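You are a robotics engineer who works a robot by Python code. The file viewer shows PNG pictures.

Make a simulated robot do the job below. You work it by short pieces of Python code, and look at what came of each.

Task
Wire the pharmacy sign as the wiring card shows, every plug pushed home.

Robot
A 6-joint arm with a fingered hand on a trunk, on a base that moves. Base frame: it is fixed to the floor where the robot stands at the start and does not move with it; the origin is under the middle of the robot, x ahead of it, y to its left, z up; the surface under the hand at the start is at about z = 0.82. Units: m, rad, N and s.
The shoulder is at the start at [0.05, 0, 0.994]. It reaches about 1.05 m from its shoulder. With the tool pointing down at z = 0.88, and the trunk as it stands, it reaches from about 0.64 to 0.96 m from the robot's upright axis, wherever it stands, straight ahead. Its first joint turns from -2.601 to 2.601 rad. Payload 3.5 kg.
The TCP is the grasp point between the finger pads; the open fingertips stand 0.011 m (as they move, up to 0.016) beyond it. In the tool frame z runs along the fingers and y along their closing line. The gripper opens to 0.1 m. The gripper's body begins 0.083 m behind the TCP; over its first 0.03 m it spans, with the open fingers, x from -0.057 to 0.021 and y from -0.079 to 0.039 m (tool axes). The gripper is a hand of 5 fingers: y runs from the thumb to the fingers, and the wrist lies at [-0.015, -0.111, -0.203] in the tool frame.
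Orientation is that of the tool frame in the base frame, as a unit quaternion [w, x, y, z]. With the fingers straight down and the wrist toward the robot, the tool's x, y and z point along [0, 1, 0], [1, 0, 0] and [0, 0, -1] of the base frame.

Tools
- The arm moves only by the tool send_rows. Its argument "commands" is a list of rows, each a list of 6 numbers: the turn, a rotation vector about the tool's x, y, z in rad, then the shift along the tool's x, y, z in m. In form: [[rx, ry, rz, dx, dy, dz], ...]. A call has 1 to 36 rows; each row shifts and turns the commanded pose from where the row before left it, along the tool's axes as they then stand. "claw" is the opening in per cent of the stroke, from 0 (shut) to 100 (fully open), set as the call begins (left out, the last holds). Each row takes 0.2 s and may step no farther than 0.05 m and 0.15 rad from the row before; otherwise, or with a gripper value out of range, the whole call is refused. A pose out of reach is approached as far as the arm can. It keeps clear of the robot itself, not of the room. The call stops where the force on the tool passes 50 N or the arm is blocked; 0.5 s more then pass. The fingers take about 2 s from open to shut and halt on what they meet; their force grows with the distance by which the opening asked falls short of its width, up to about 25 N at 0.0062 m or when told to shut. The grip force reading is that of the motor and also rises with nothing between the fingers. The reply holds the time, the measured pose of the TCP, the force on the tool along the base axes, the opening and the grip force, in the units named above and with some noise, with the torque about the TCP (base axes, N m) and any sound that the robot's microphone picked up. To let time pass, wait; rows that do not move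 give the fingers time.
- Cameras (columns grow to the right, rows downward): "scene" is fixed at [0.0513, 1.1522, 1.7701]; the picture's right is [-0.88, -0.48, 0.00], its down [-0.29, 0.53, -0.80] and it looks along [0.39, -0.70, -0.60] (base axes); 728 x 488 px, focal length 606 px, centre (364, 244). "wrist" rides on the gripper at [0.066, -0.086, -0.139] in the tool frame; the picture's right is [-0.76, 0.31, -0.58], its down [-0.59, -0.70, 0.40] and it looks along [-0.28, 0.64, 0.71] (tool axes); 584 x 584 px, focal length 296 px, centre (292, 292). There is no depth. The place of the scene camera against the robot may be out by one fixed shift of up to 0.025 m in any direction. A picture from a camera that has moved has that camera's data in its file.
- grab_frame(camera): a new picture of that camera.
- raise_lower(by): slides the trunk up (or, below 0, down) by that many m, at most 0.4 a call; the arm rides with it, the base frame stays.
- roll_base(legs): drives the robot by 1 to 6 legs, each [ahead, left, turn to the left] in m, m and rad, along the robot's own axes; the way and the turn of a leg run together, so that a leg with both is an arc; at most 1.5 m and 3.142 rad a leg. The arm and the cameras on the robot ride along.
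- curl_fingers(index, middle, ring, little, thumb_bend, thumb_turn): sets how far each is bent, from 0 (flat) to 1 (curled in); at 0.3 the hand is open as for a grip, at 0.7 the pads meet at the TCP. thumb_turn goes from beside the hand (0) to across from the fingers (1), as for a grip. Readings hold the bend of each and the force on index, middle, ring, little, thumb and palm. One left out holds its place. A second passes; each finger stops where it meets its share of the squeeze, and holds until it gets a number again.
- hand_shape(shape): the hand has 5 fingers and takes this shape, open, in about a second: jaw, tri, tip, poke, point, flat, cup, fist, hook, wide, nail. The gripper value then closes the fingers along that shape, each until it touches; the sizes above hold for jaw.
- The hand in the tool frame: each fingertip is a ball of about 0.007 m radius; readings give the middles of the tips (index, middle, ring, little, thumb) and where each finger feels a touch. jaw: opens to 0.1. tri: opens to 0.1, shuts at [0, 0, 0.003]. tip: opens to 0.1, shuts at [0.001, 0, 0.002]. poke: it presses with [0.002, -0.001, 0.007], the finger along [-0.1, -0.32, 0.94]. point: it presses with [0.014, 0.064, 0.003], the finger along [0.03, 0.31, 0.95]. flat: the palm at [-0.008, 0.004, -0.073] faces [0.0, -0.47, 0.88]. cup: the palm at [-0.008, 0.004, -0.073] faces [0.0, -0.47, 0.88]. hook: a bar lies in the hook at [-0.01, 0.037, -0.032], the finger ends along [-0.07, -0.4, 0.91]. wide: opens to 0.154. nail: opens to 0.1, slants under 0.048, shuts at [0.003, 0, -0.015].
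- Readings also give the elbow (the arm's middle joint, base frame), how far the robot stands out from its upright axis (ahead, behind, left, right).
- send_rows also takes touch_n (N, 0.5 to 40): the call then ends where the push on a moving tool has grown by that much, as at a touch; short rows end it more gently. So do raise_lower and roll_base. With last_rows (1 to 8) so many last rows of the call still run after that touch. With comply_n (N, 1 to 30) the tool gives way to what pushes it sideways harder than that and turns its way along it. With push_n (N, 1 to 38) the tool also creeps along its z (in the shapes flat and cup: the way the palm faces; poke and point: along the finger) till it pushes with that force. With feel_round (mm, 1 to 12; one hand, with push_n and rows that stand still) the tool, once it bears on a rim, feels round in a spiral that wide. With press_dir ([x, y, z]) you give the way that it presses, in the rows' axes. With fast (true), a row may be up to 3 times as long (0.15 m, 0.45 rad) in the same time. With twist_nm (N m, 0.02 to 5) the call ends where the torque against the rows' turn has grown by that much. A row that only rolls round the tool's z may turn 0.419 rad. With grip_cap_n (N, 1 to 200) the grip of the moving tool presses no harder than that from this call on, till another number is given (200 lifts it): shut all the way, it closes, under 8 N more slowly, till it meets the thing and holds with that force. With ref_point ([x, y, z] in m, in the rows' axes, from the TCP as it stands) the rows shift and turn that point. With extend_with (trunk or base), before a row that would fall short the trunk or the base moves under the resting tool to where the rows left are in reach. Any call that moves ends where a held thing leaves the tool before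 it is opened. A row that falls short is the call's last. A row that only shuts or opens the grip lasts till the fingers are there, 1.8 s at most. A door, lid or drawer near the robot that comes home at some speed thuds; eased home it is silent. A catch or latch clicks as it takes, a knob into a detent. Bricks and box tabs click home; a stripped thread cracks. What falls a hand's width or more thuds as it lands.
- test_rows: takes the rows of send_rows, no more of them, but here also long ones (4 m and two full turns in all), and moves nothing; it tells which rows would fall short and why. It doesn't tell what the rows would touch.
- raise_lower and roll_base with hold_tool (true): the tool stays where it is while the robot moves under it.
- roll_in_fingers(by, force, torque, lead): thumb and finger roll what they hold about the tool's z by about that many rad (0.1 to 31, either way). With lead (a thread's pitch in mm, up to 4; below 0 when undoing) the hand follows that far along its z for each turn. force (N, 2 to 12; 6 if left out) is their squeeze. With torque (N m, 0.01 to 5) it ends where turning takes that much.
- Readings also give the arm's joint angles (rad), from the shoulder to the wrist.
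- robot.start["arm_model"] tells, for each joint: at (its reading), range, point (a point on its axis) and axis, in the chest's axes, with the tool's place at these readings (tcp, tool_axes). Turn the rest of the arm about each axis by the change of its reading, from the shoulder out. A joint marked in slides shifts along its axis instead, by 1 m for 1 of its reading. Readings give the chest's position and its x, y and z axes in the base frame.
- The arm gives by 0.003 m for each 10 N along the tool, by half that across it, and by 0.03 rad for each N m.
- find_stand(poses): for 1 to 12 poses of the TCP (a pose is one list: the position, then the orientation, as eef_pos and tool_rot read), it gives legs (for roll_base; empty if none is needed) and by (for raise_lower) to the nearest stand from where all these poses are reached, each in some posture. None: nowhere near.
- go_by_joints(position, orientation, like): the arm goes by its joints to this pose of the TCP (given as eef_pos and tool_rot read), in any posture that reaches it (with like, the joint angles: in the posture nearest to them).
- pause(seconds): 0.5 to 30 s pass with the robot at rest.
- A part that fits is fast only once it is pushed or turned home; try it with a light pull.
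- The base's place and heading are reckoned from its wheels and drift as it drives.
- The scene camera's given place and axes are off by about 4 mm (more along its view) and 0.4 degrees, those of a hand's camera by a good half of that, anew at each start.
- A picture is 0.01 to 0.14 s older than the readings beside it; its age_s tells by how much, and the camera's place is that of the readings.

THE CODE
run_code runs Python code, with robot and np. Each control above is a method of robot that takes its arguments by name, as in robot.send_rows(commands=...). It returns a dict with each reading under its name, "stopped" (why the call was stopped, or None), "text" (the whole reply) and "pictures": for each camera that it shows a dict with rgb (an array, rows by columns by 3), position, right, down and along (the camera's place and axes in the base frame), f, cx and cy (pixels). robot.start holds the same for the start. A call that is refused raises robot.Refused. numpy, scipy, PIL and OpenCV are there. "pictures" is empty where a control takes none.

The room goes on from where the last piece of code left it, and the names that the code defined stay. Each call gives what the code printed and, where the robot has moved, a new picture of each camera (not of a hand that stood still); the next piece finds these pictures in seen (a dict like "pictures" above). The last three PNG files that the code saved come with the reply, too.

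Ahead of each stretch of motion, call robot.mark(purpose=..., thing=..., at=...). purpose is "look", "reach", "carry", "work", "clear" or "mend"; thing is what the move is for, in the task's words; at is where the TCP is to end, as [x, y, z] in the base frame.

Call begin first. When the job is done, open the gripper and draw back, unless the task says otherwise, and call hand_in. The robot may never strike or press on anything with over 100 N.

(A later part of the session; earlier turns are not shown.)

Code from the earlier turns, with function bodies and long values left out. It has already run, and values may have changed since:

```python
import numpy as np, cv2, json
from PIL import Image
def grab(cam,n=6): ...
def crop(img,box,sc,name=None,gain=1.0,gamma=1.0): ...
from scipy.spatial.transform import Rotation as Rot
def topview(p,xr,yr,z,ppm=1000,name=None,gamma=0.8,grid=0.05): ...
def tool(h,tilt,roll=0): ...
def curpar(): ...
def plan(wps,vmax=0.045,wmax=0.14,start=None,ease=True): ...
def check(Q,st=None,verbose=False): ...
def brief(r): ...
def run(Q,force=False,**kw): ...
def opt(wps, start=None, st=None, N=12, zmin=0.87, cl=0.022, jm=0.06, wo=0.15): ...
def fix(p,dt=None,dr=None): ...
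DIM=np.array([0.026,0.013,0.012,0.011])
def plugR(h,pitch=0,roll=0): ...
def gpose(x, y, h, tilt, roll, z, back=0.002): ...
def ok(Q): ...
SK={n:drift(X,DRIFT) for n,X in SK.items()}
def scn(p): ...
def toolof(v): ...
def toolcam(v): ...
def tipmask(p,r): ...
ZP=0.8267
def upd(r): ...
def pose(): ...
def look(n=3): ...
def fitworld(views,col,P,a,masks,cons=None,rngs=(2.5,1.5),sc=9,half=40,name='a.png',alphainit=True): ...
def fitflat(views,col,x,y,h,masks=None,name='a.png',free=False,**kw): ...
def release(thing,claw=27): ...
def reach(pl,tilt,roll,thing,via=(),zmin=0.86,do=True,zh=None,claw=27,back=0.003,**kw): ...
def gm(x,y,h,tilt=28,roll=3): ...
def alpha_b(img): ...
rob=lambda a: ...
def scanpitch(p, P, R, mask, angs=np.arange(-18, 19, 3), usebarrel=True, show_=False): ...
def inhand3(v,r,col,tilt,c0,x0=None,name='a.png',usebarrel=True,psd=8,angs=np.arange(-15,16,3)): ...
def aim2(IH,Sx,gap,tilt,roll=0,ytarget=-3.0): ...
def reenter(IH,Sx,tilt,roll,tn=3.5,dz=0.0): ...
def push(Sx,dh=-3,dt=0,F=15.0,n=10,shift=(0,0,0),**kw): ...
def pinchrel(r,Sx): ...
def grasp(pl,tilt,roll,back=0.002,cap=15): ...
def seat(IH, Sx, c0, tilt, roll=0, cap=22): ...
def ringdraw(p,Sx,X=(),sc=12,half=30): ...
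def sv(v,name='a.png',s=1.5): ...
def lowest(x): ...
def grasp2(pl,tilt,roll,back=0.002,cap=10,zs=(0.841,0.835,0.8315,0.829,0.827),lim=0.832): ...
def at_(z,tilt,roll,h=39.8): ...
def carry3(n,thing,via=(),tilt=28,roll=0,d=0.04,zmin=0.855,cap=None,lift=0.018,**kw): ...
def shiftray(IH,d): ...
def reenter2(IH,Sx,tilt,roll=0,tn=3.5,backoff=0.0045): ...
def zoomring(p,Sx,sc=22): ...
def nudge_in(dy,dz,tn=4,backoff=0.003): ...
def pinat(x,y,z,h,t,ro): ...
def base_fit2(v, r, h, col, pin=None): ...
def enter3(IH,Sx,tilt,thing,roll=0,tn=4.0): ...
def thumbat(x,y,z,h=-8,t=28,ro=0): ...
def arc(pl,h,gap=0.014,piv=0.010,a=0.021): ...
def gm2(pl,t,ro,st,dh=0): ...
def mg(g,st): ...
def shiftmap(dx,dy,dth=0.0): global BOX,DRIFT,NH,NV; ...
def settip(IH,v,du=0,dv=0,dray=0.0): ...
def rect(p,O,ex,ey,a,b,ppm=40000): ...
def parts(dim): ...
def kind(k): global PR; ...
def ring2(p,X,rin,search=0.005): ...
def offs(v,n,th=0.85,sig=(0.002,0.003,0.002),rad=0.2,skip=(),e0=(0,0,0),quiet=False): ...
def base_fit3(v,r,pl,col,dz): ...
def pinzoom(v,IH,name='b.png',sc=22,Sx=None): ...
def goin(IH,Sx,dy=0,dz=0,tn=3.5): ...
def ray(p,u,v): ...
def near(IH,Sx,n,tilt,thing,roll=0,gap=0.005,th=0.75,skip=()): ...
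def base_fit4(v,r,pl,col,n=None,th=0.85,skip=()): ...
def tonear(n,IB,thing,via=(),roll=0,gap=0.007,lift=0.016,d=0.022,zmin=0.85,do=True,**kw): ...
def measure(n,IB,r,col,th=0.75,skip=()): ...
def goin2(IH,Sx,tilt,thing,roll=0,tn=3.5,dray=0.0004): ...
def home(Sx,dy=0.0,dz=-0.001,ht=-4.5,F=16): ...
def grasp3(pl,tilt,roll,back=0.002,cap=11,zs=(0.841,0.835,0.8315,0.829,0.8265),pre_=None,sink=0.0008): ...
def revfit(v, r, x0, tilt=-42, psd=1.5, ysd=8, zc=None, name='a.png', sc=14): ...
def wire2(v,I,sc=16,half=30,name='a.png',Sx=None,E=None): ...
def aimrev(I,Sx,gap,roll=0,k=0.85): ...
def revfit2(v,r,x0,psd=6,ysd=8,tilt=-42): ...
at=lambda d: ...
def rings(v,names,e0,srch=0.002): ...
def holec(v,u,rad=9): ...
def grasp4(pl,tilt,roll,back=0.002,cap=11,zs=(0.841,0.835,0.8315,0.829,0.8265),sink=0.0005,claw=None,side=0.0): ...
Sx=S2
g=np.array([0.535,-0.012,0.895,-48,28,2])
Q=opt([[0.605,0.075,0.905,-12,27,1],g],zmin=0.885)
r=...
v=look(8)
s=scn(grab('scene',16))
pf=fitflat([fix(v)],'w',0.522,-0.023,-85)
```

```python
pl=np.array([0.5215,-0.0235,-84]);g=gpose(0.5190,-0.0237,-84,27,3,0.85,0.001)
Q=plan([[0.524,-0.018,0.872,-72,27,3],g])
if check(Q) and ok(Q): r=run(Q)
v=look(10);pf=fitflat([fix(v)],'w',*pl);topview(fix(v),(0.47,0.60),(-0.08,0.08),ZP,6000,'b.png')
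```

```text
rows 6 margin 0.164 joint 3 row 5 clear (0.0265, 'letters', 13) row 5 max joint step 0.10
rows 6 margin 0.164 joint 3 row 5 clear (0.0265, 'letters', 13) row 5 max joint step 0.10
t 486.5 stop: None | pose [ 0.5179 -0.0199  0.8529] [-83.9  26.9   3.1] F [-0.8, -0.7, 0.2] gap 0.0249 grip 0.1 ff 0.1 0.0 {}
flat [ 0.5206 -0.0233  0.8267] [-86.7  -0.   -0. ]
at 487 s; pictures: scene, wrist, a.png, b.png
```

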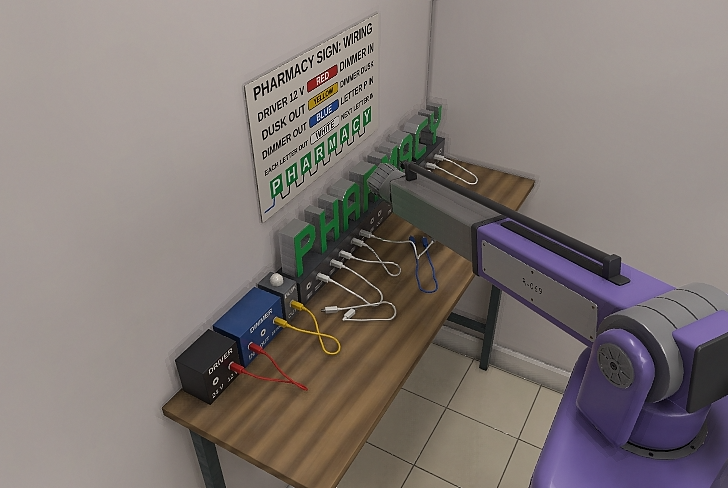

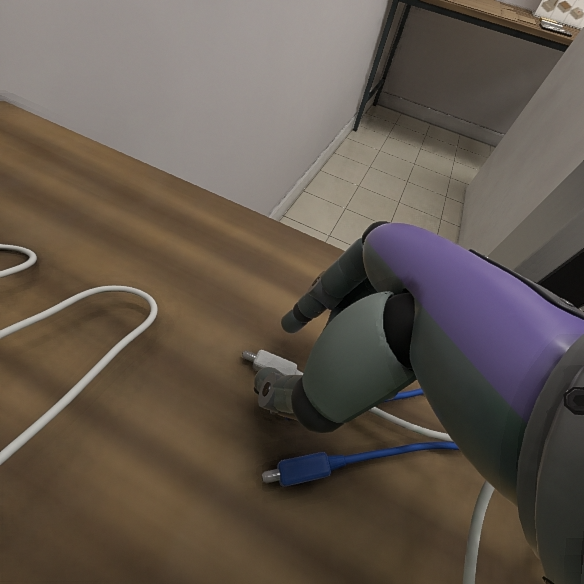

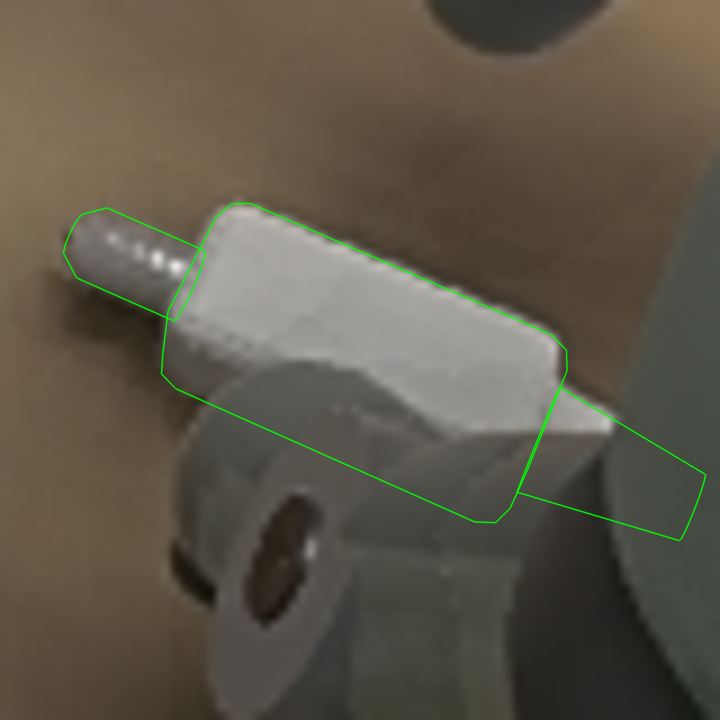

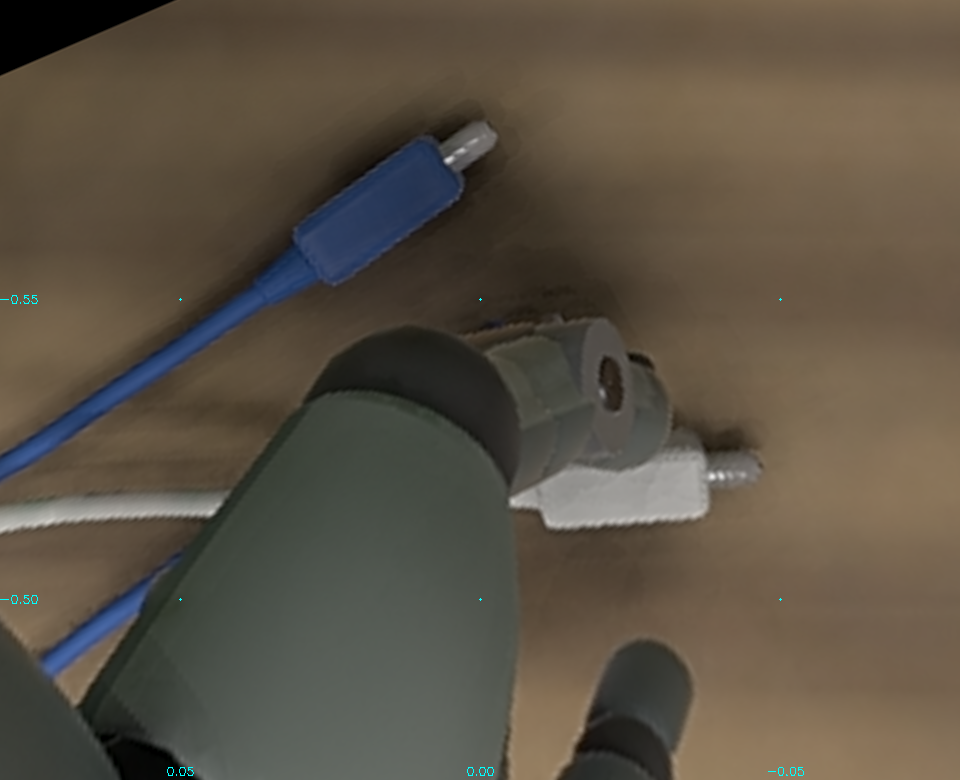

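```python
r,vg=grasp4(pf,27,2.3,back=0.001,cap=11,side=-0.003,sink=0.0008);v=look(10);IB=base_fit4(v,r,pf,'w')
```

```text
rows 5 margin 0.099 joint 3 row 4 clear (0.0138, 'table', 5) row 4 max joint step 0.01
t 488.4 stop: stopped in row 5: the force on the tool changed by as much as was asked; the commanded pose now lies on the row's line, as far along as the tool got | pose [ 0.5182 -0.0201  0.8324] [-86.7  27.2   2.5] F [0.5, -0.6, 0.2] gap 0.0263 grip 0.0 ff 0.2 0.0 {}
tips [0.8287 0.8313]
t 490.4 stop: None | pose [ 0.518  -0.0205  0.8321] [-86.7  27.    2.6] F [0.5, -0.4, 1.2] gap 0.007 grip 4.6 ff 10.1 11.9 {}
[[0.0026, 0.0067, 0.0023], None, None, None, [-0.0003, -0.006, 0.0039]] [0.0019, 0.0108, 0.0028] [0.0005, -0.0096, 0.0037]
on table: c [0.4 2.6 6.4] tip [21.2  3.1 17. ] ypr [ -1.1  -0.2 -24.4] pinch in plug [-0.8  0.5  3.7]
at 490 s; pictures: scene, wrist, a.png
```

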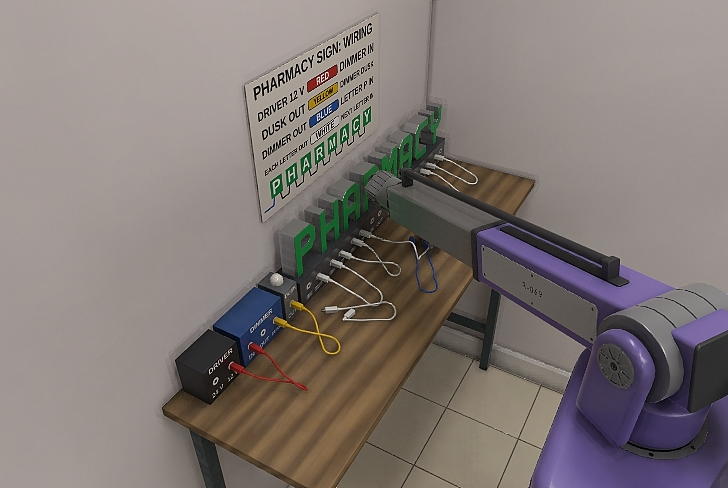

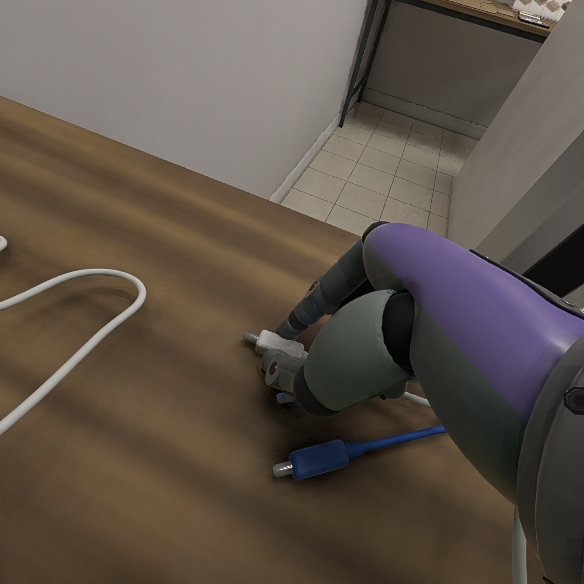

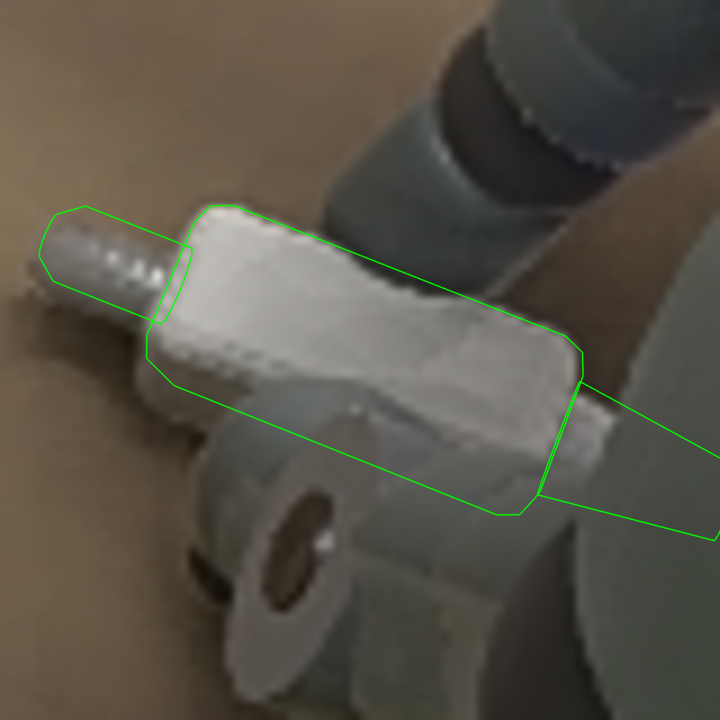

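```python
def base_fit5(v,r,pl,col,rsd=1.0):
    p=fix(v);Pt,Rt=toolof(v);f=(np.array(r['fingertips'][0])+r['fingertips'][4])/2;mid=Pt+Rt@f;tilt=curpar()[4];dz=Pt[2]-r['eef_pos'][2]
    cons=lambda x:np.r_[(x[2]-ZP-0.5*dz-0.0002)/0.0003,x[4]/0.7,x[5]/(0.2*rsd),((Rt.T@(x[:3]-Pt))[1]-f[1]-0.0004)/0.0006]
    x,ims=fitworld([p],col,[mid[0],mid[1],ZP],[pl[2],0,0],[tipmask(toolcam(v),r)],cons,name=None)
    R=Rt.T@plugR(*x[3:]);c=Rt.T@(x[:3]-Pt);tp=c+R[:,0]*(DIM[0]/2+DIM[3]);ang=Rot.from_matrix(tool(0,tilt)@R).as_euler('ZYX',degrees=True)*[1,-1,1]
    print('on table: c',np.round(c*1000,1),'tip',np.round(tp*1000,1),'ypr',np.round(ang,1),'pinch in plug',np.round((mid-x[:3])@plugR(*x[3:])*1000,1),'dz',round(dz*1000,1))
    Image.fromarray(ims[0]).save('a.png');return dict(x=np.r_[c,ang],R=R,tip=tp,tilt=tilt)
r=upd(robot.pause(seconds=0.5));brief(r);print(r['touch'],r['fingertips'][0],r['fingertips'][4]);v=look(10)
IB=base_fit5(v,r,pf,'w');_=pinzoom(v,IB)
```

```text
t 490.9 stop: None | pose [ 0.5179 -0.0205  0.8322] [-86.7  27.    2.6] F [0.2, -0.2, 2.4] gap 0.0111 grip 5.4 ff 4.9 6.9 {'mean force': [0.41, 0.02, 1.62]}
[[0.001, 0.0079, 0.003], None, None, None, [-0.0006, -0.0061, 0.0049]] [0.0006, 0.0119, 0.0031] [0.0005, -0.0096, 0.0037]
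on table: c [0.6 1.8 6.3] tip [21.4  2.5 16.8] ypr [-1.5  0.1 -2.5] pinch in plug [-1.3  0.5  2.6] dz 0.3
at 491 s; pictures: scene, wrist, a.png, b.png
```

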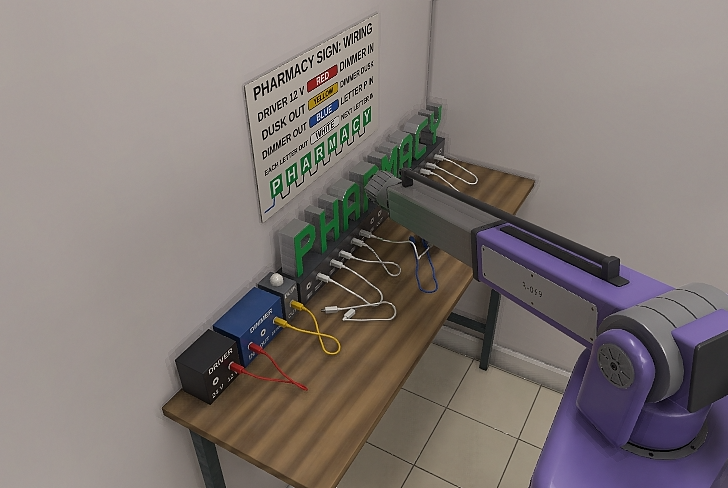

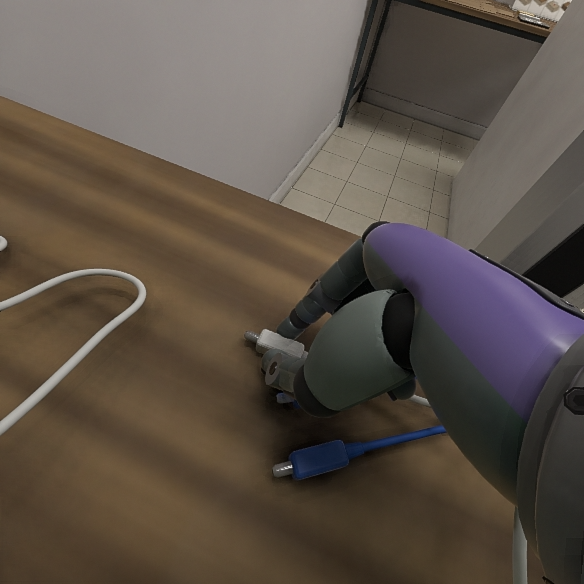

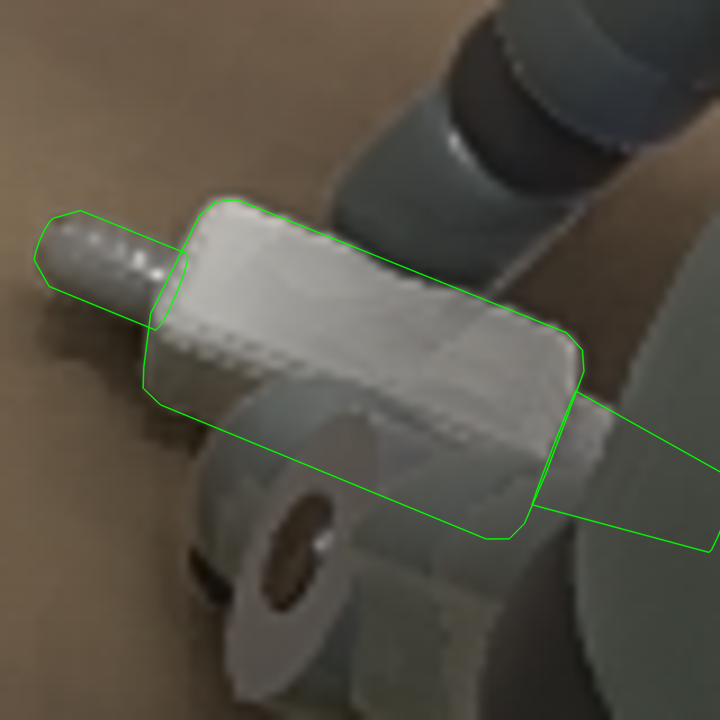

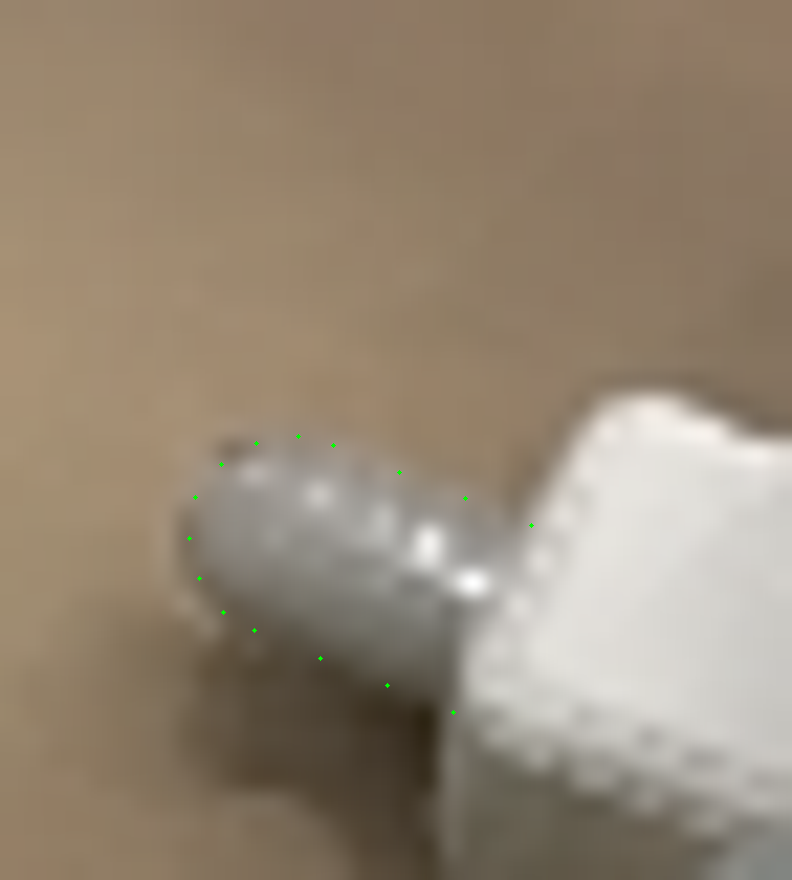

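```python
r=tonear('Rin',IB,"white plug to R IN",via=[[0.548,-0.012,0.868,-45,27,1.5]],lift=0.018,d=0.022,gap=0.008)
S2,v,IH=measure('Rin',IB,r,'w',skip=('Ain','Aout','Mout'))
```

```text
rows 15 margin 0.175 joint 3 row 0 clear (0.0268, 'letters', 13) row 0 max joint step 0.14
rows 16 margin 0.117 joint 3 row 0 clear (0.0181, 'letters', 13) row 0 max joint step 0.14
t 494.4 stop: None | pose [0.6367 0.0396 0.8662] [-2.2 25.8 -0.3] F [0.0, 0.4, 0.6] gap 0.0052 grip 5.1 ff 5.9 6.0 {}
[[0.0002, 0.0069, 0.0031], None, None, None, [0.0017, -0.0047, 0.0025]] [0.0007, 0.0112, 0.0027] [0.0017, -0.0111, 0.0044]
no rings
in hand c [1.  0.7 6.4] ypr [-6.4  2.4 -4.2] contacts [[-1.4, -6.6, 2.2], [-1.6, 4.9, 4.2]] tip [22.1  3.3 16. ]
scan {-15: np.float64(11.2), -12: np.float64(7.8), -9: np.float64(5.4), -6: np.float64(4.0), -3: np.float64(2.3), 0: np.float64(0.7), 3: np.float64(0.0), 6: np.float64(0.1), 9: np.float64(2.0), 12: np.float64(6.9), 15: np.float64(14.2)}
  final c [1.  0.6 6.4] ypr [-6.   3.3 -4.7] pitch sd 2.6 tip [22.2  3.1 15.8]
tip-socket mm [-8.1  0.6 -0.5]
at 495 s; pictures: scene, wrist, a.png, b.png
```

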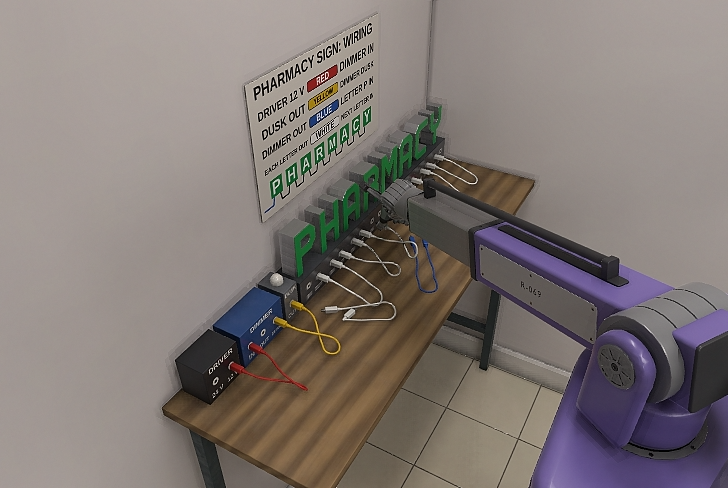

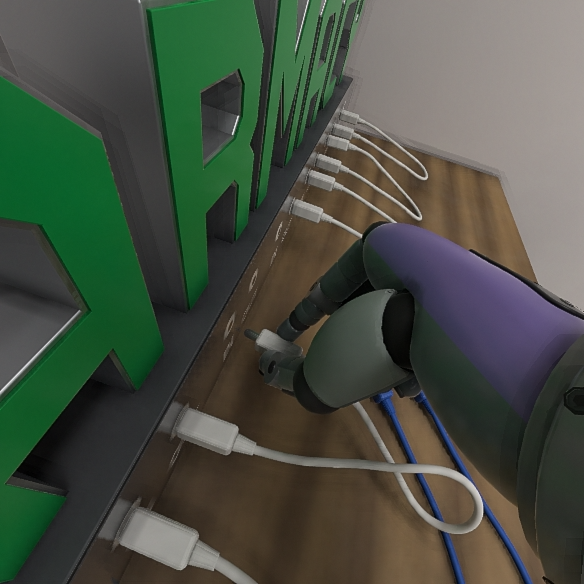

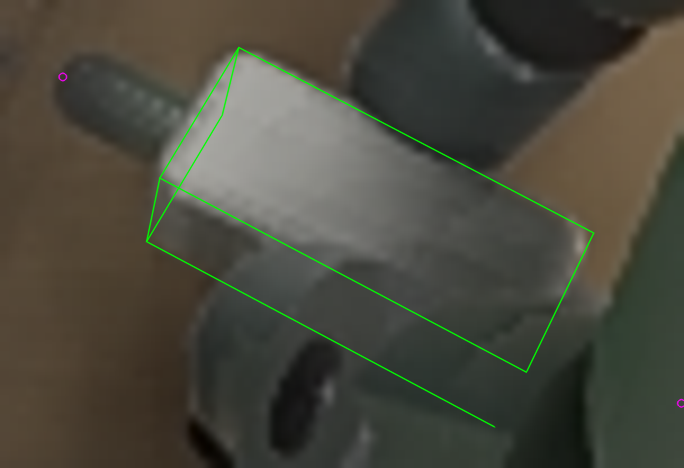

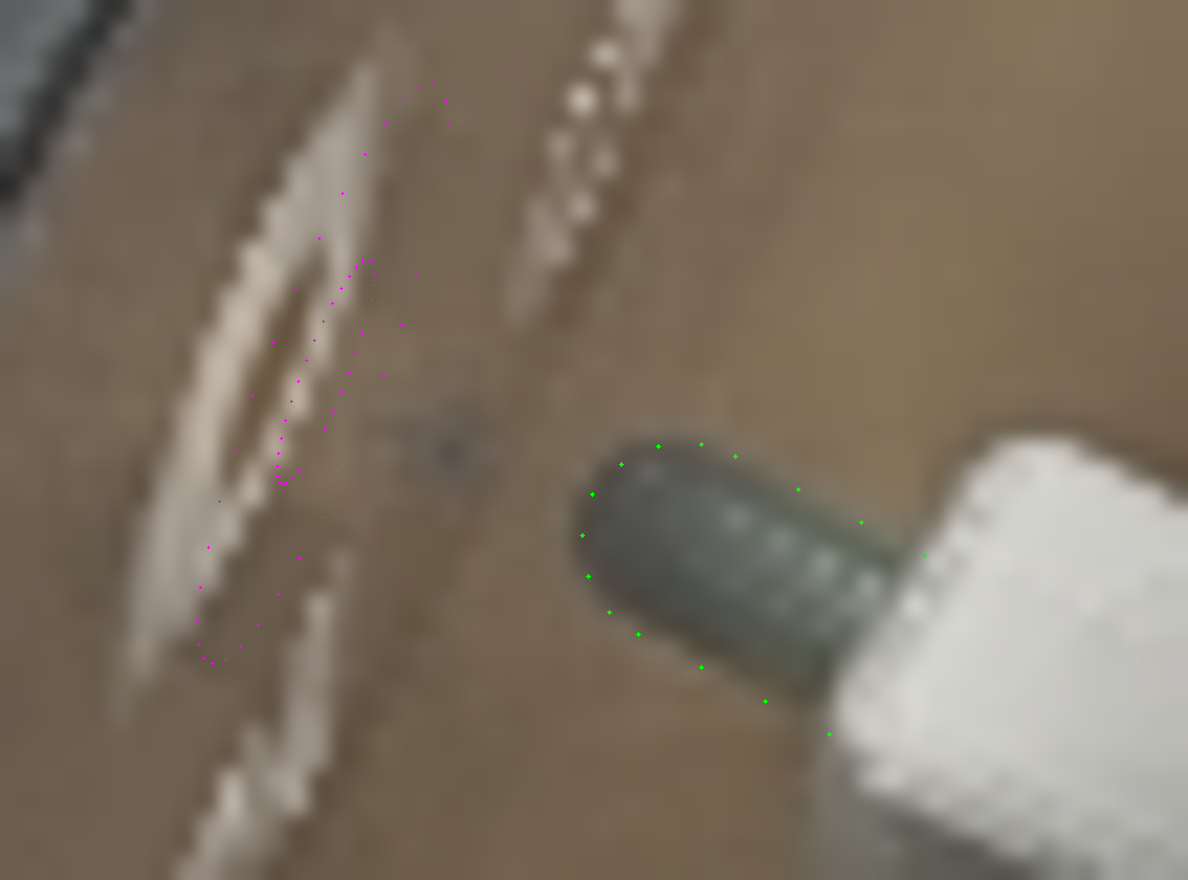

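```python
def offs2(v,n,skip,th=0.72):
    best=None
    for ex in (0,0.001,-0.001,0.002,-0.002,0.003):
        c=ring2(fix(v),SK[n]+[ex,0,0],0.0033)[1]
        if best is None or c>best[0]: best=(c,ex)
    return offs(v,n,th=th,rad=0.13,skip=skip,e0=(best[1],0,0))
S2=SK['Rin']+offs2(v,'Rin',('Ain','Aout','Mout'));Pt,Rt=pose();print('tip-socket mm',np.round((Pt+Rt@IH['tip']-S2)*1000,1),np.round((Pt-r['eef_pos'])*1000,1));_=pinzoom(v,IH,Sx=S2)
```

```text
Rin offset mm [1.6 0.7 0.5] sd [0.2 0.5 0.7] {'Rin': 0.91, 'Rout': 0.88, 'Min': 0.8} rms 0.55
tip-socket mm [-9.7 -0.2 -1. ] [0.4 1.8 1.9]
at 495 s; pictures: b.png
```

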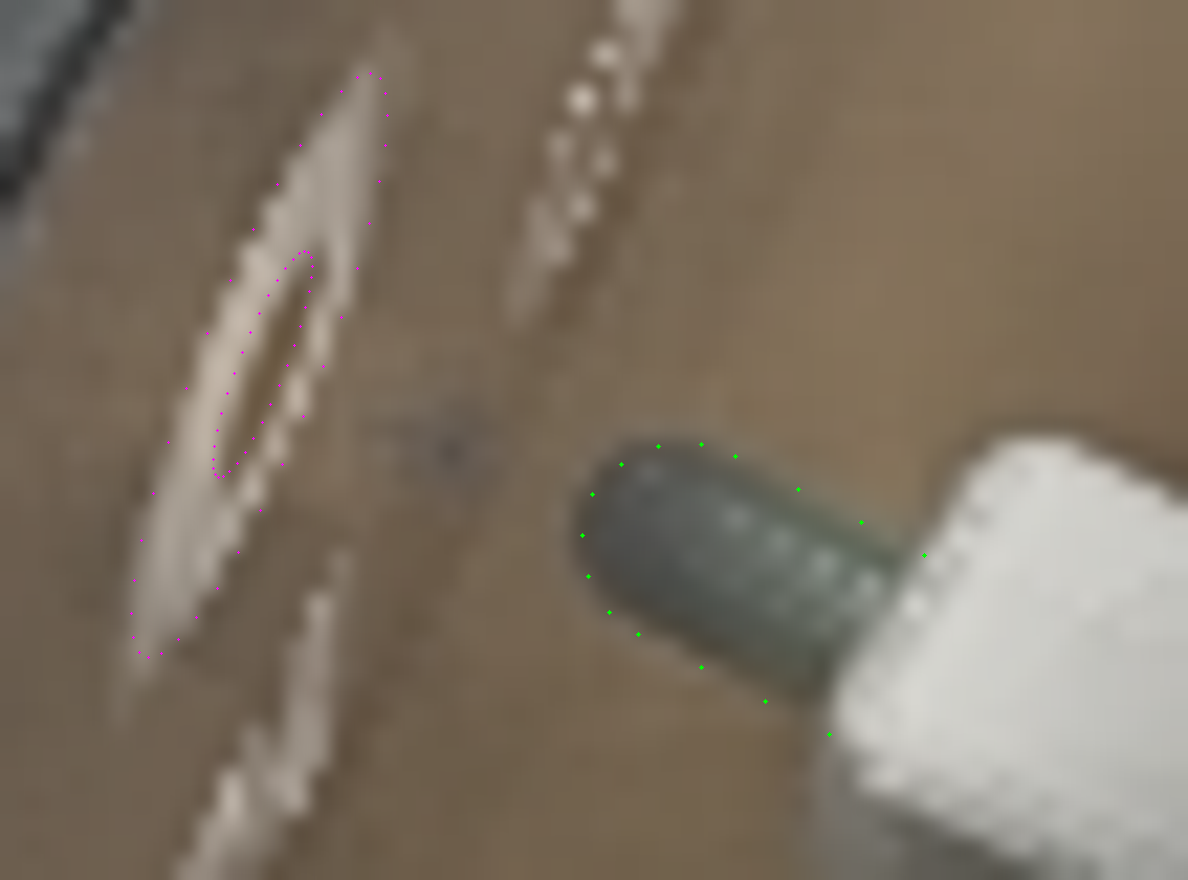

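```python
IH2=dict(IH);IH2['x']=IH['x'].copy();IH2['x'][4]=2.0;Sx=S2
r,v=goin2(IH2,Sx,27,"white plug into R IN",dray=0.0003);_=pinzoom(v,IH2)
```

```text
rows 5 margin 0.563 joint 3 row 4 clear (0.01, 'base', 2) row 4 max joint step 0.01
t 496.3 stop: stopped in row 5: the force on the tool changed by as much as was asked; the commanded pose now lies on the row's line, as far along as the tool got | pose [0.6486 0.0393 0.8697] [ 2.4 25.7  0.3] F [-1.0, 0.0, 0.5] gap 0.0059 grip 7.6 ff 7.5 7.8 {}
tip-socket mm [ 3.3 -0.5  0.5] None
pinch-socket mm [-20.9   0.7   3.5]
[[0.0021, 0.007, 0.0029], None, None, None, [0.0012, -0.0049, 0.0031]] [0.0005, 0.012, 0.0022] [0.0011, -0.0105, 0.0033]
at 496 s; pictures: scene, wrist, a.png, b.png
```

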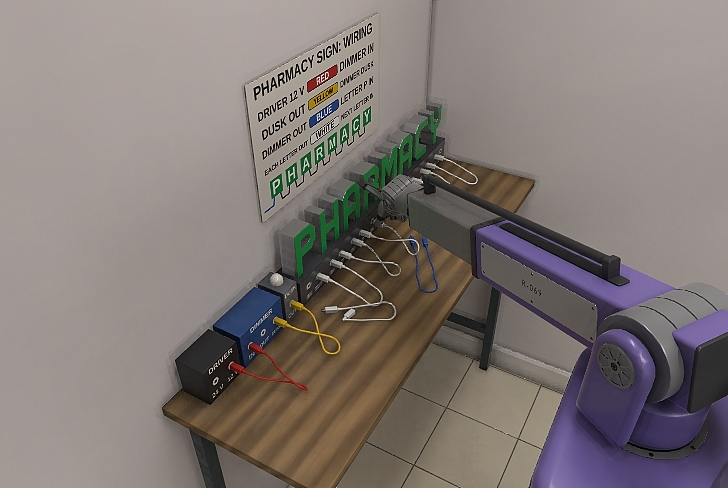

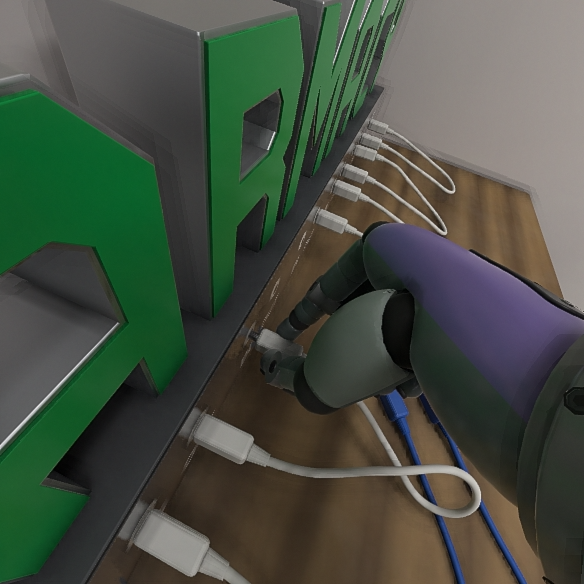

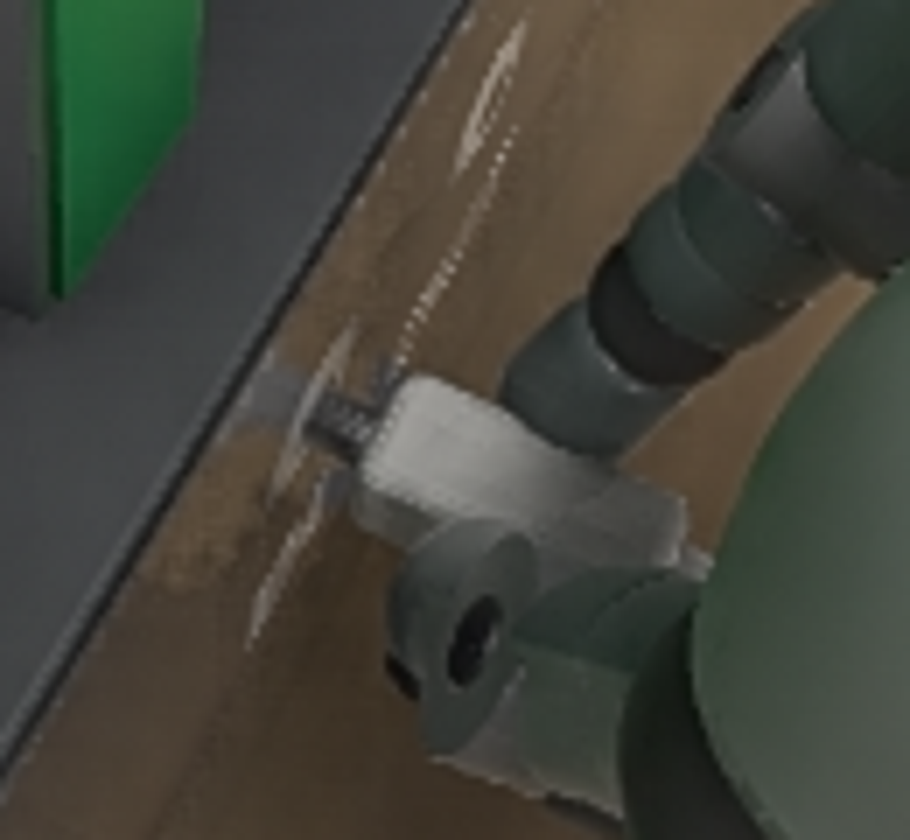

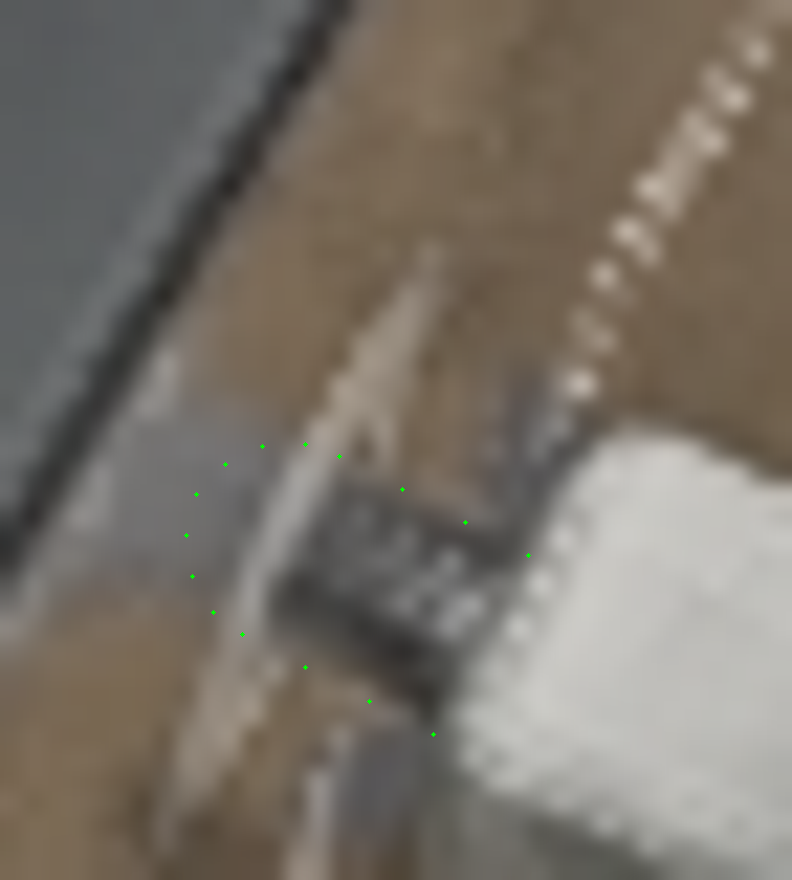

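```python
r,v,m=home(Sx,dy=0.001,dz=-0.0008,ht=-3.5);print(r.get('heard'))
```

```text
rows 10 margin 0.567 joint 3 row 2 clear (0.0131, 'letters', 12) row 2 max joint step 0.06
t 498.6 stop: None | pose [0.659  0.0389 0.8711] [-3.3 25.3  0.3] F [-13.4, 0.8, 1.2] gap 0.0063 grip 21.9 ff 21.0 22.6 {'mean force': [-10.21, -0.17, 1.58], 'heard': 'snap'}
pinch-socket mm [-12.1  -0.5   4.1]
[[0.0008, 0.009, 0.003], None, None, None, [0.0, -0.0044, 0.0029]] [0.0013, 0.0109, 0.0028] [-0.0017, -0.0091, 0.003]
snap
at 499 s; pictures: scene, wrist, a.png
```

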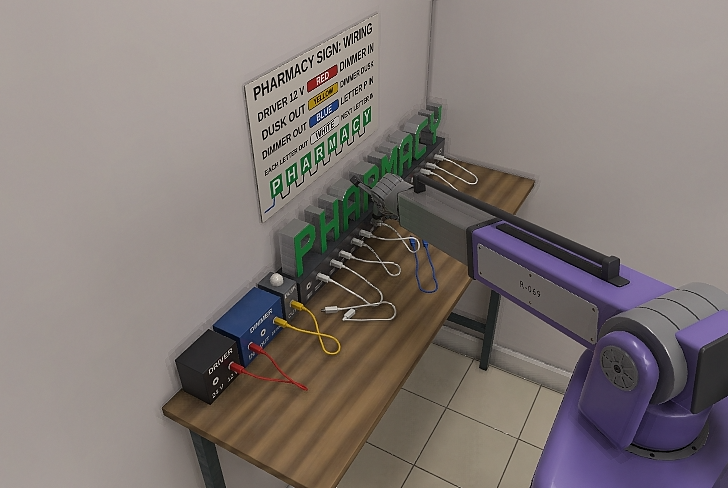

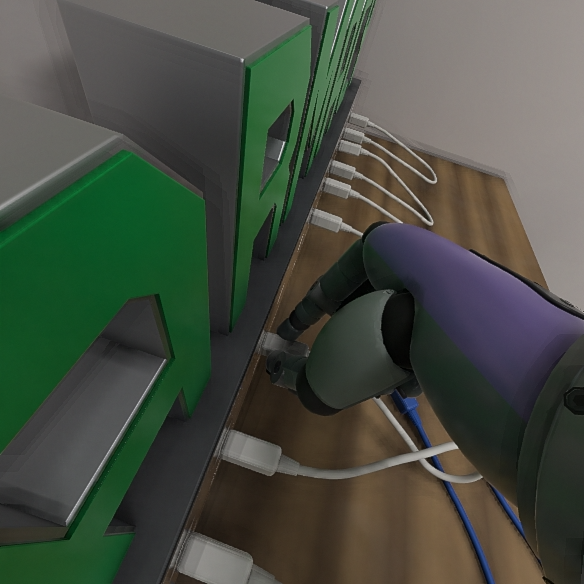

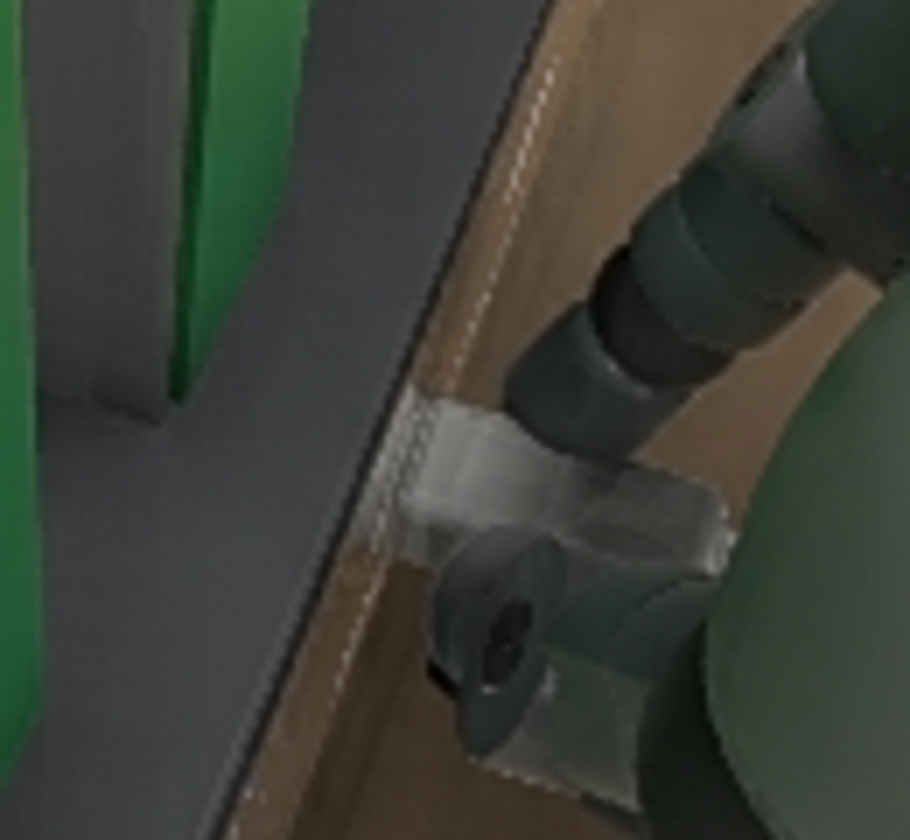

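```python
r=release("white plug in R IN",claw=27);v=look(8)
s=scn(grab('scene',16));topview(s,(0.37,0.70),(-0.06,0.70),ZP,1700,'b.png');crop(s['rgb'],(355,200,455,300),9,name='a.png')
```

```text
t 502.0 stop: None | pose [0.6527 0.0386 0.8934] [-3.3 25.2  0.3] F [0.4, 0.6, -0.3] gap 0.0255 grip 0.0 ff 0.0 0.0 {}
at 502 s; pictures: scene, wrist, b.png, a.png
```

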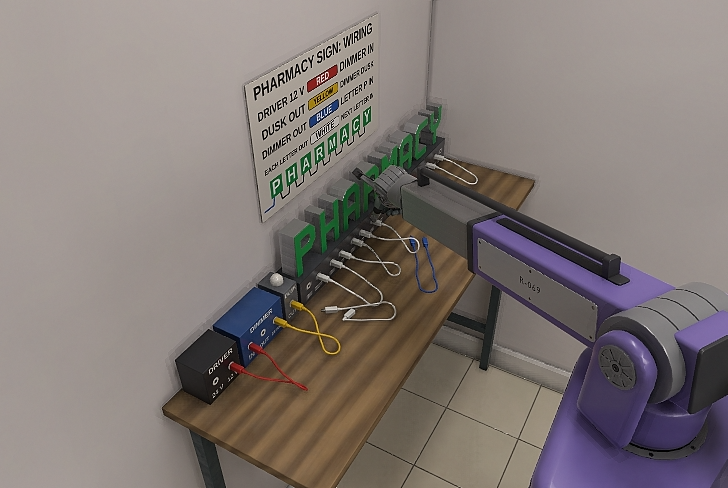

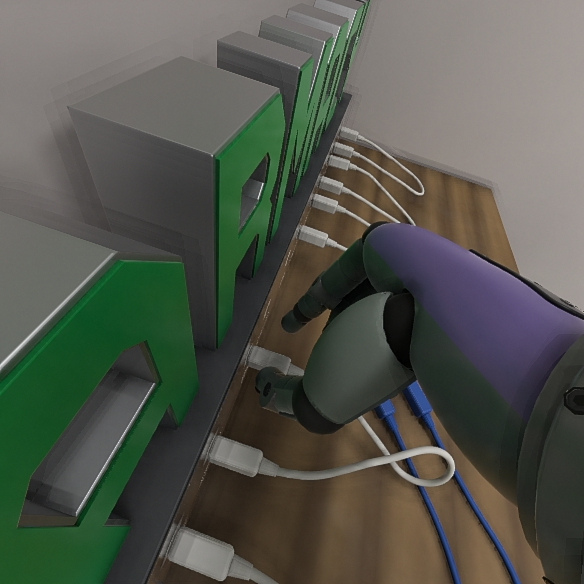

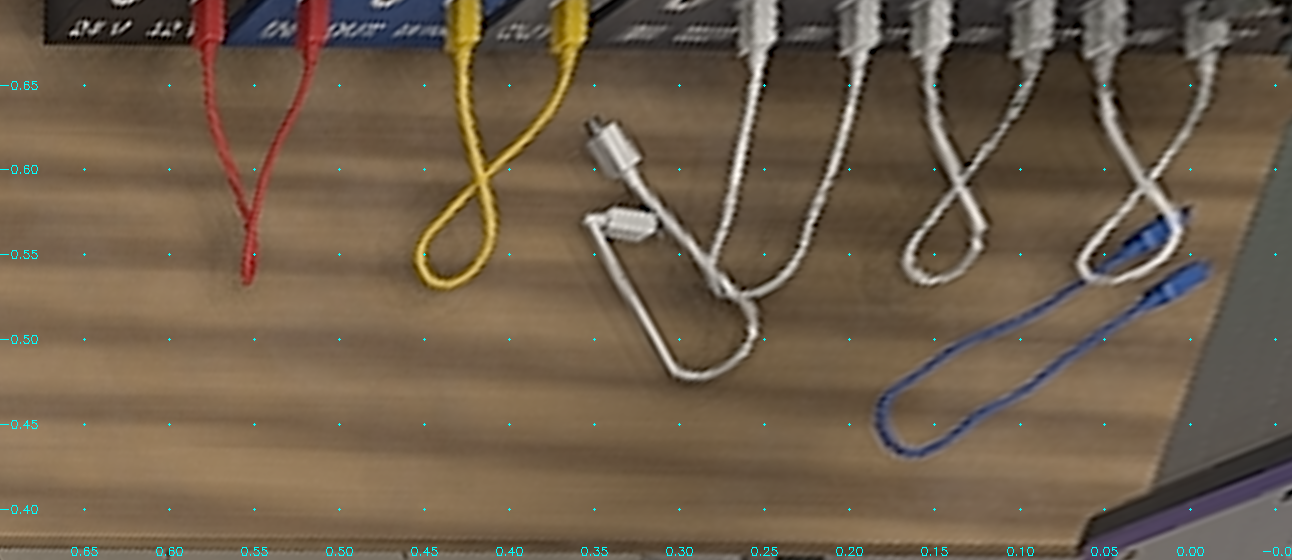

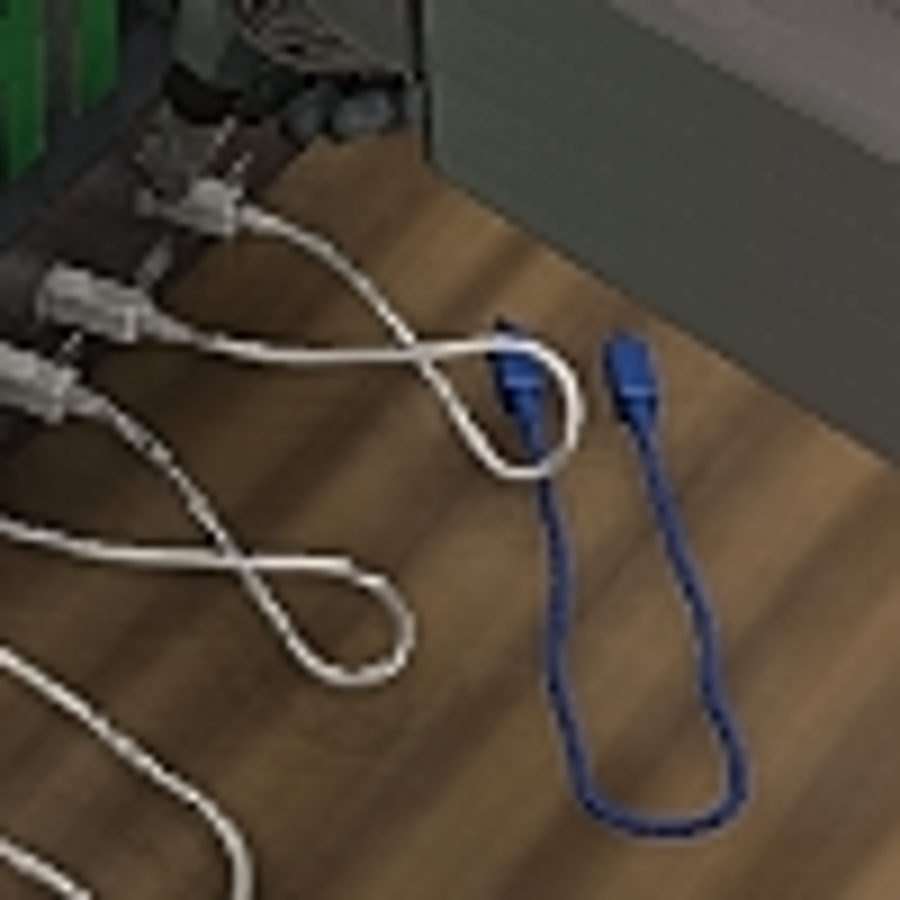

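```python
pl=np.array([0.5335,0.005,-55.]);r=reach(pl,28,2,"blue lead's first plug (for DIMMER OUT)",via=[[0.59,0.010,0.893,-25,27,1]],back=0.002,zmin=0.864)
v=look(10);pf=fitflat([fix(v)],'b',*pl)
```

```text
rows 9 margin 0.545 joint 3 row 8 clear (0.0367, 'table', 5) row 8 max joint step 0.14
rows 9 margin 0.545 joint 3 row 8 clear (0.0367, 'table', 5) row 8 max joint step 0.14
t 504.2 stop: None | pose [0.5322 0.0102 0.852 ] [-55.   28.2   2.1] F [0.4, -0.3, -0.5] gap 0.0255 grip 0.0 ff 0.0 0.0 {}
flat [0.5357 0.0075 0.8267] [-59.3  -0.   -0.1]
at 504 s; pictures: scene, wrist, a.png
```

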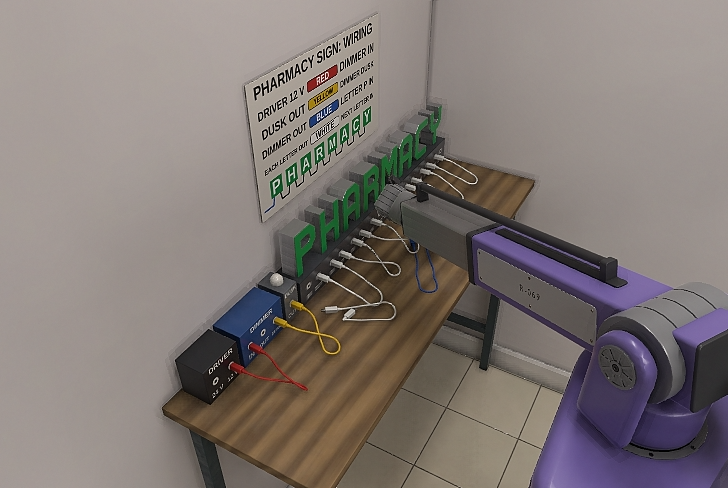

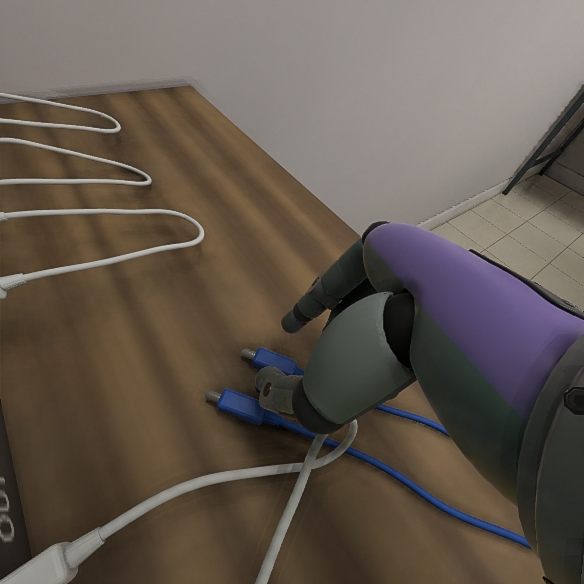

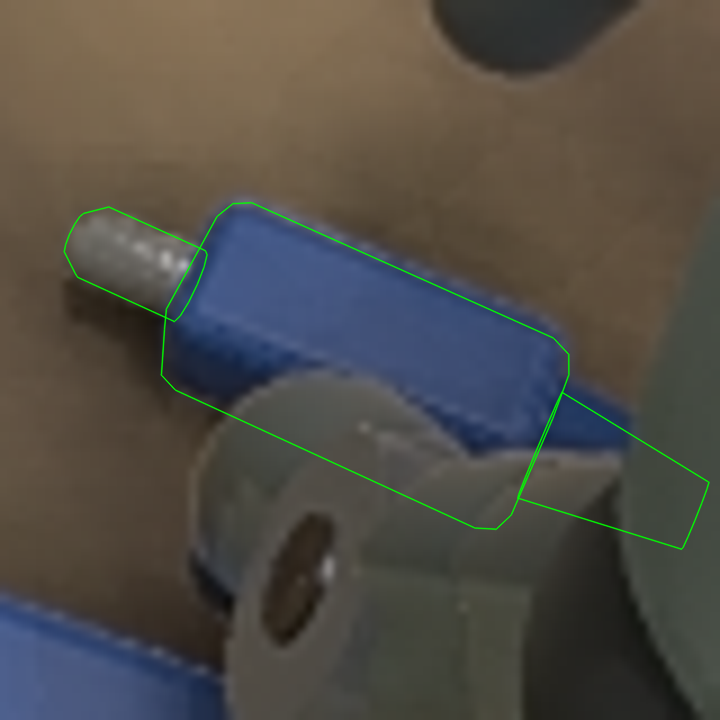

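```python
pf=np.array([0.5353,0.0070,-57.0])
r,vg=grasp4(pf,28,2.2,back=0.003,cap=11,side=-0.003,sink=0.0008);v=look(10);IB=base_fit5(v,r,pf,'b');_=pinzoom(v,IB)
```

```text
rows 5 margin 0.498 joint 3 row 4 clear (0.0131, 'table', 5) row 4 max joint step 0.01
t 506.1 stop: stopped in row 5: the force on the tool changed by as much as was asked; the commanded pose now lies on the row's line, as far along as the tool got | pose [0.5304 0.0094 0.8321] [-56.7  28.2   2.2] F [0.9, 0.9, 0.4] gap 0.0255 grip 0.1 ff 0.5 0.0 {}
tips [0.8278 0.8302]
t 507.9 stop: None | pose [0.5301 0.0102 0.8317] [-56.9  28.1   2.1] F [-0.6, 0.6, 1.0] gap 0.0165 grip 8.0 ff 5.0 3.8 {}
[[-0.0007, 0.0141, 0.0045], None, None, None, [0.0028, -0.0006, 0.0027]] [0.0012, 0.0168, 0.0041] [0.0009, -0.0071, 0.0017]
on table: c [2.6 5.3 6.3] tip [23.1  5.4 17.3] ypr [-0.2 -0.1 -2.2] pinch in plug [-3.   0.4  2.2] dz -0.7
at 508 s; pictures: scene, wrist, a.png, b.png
```

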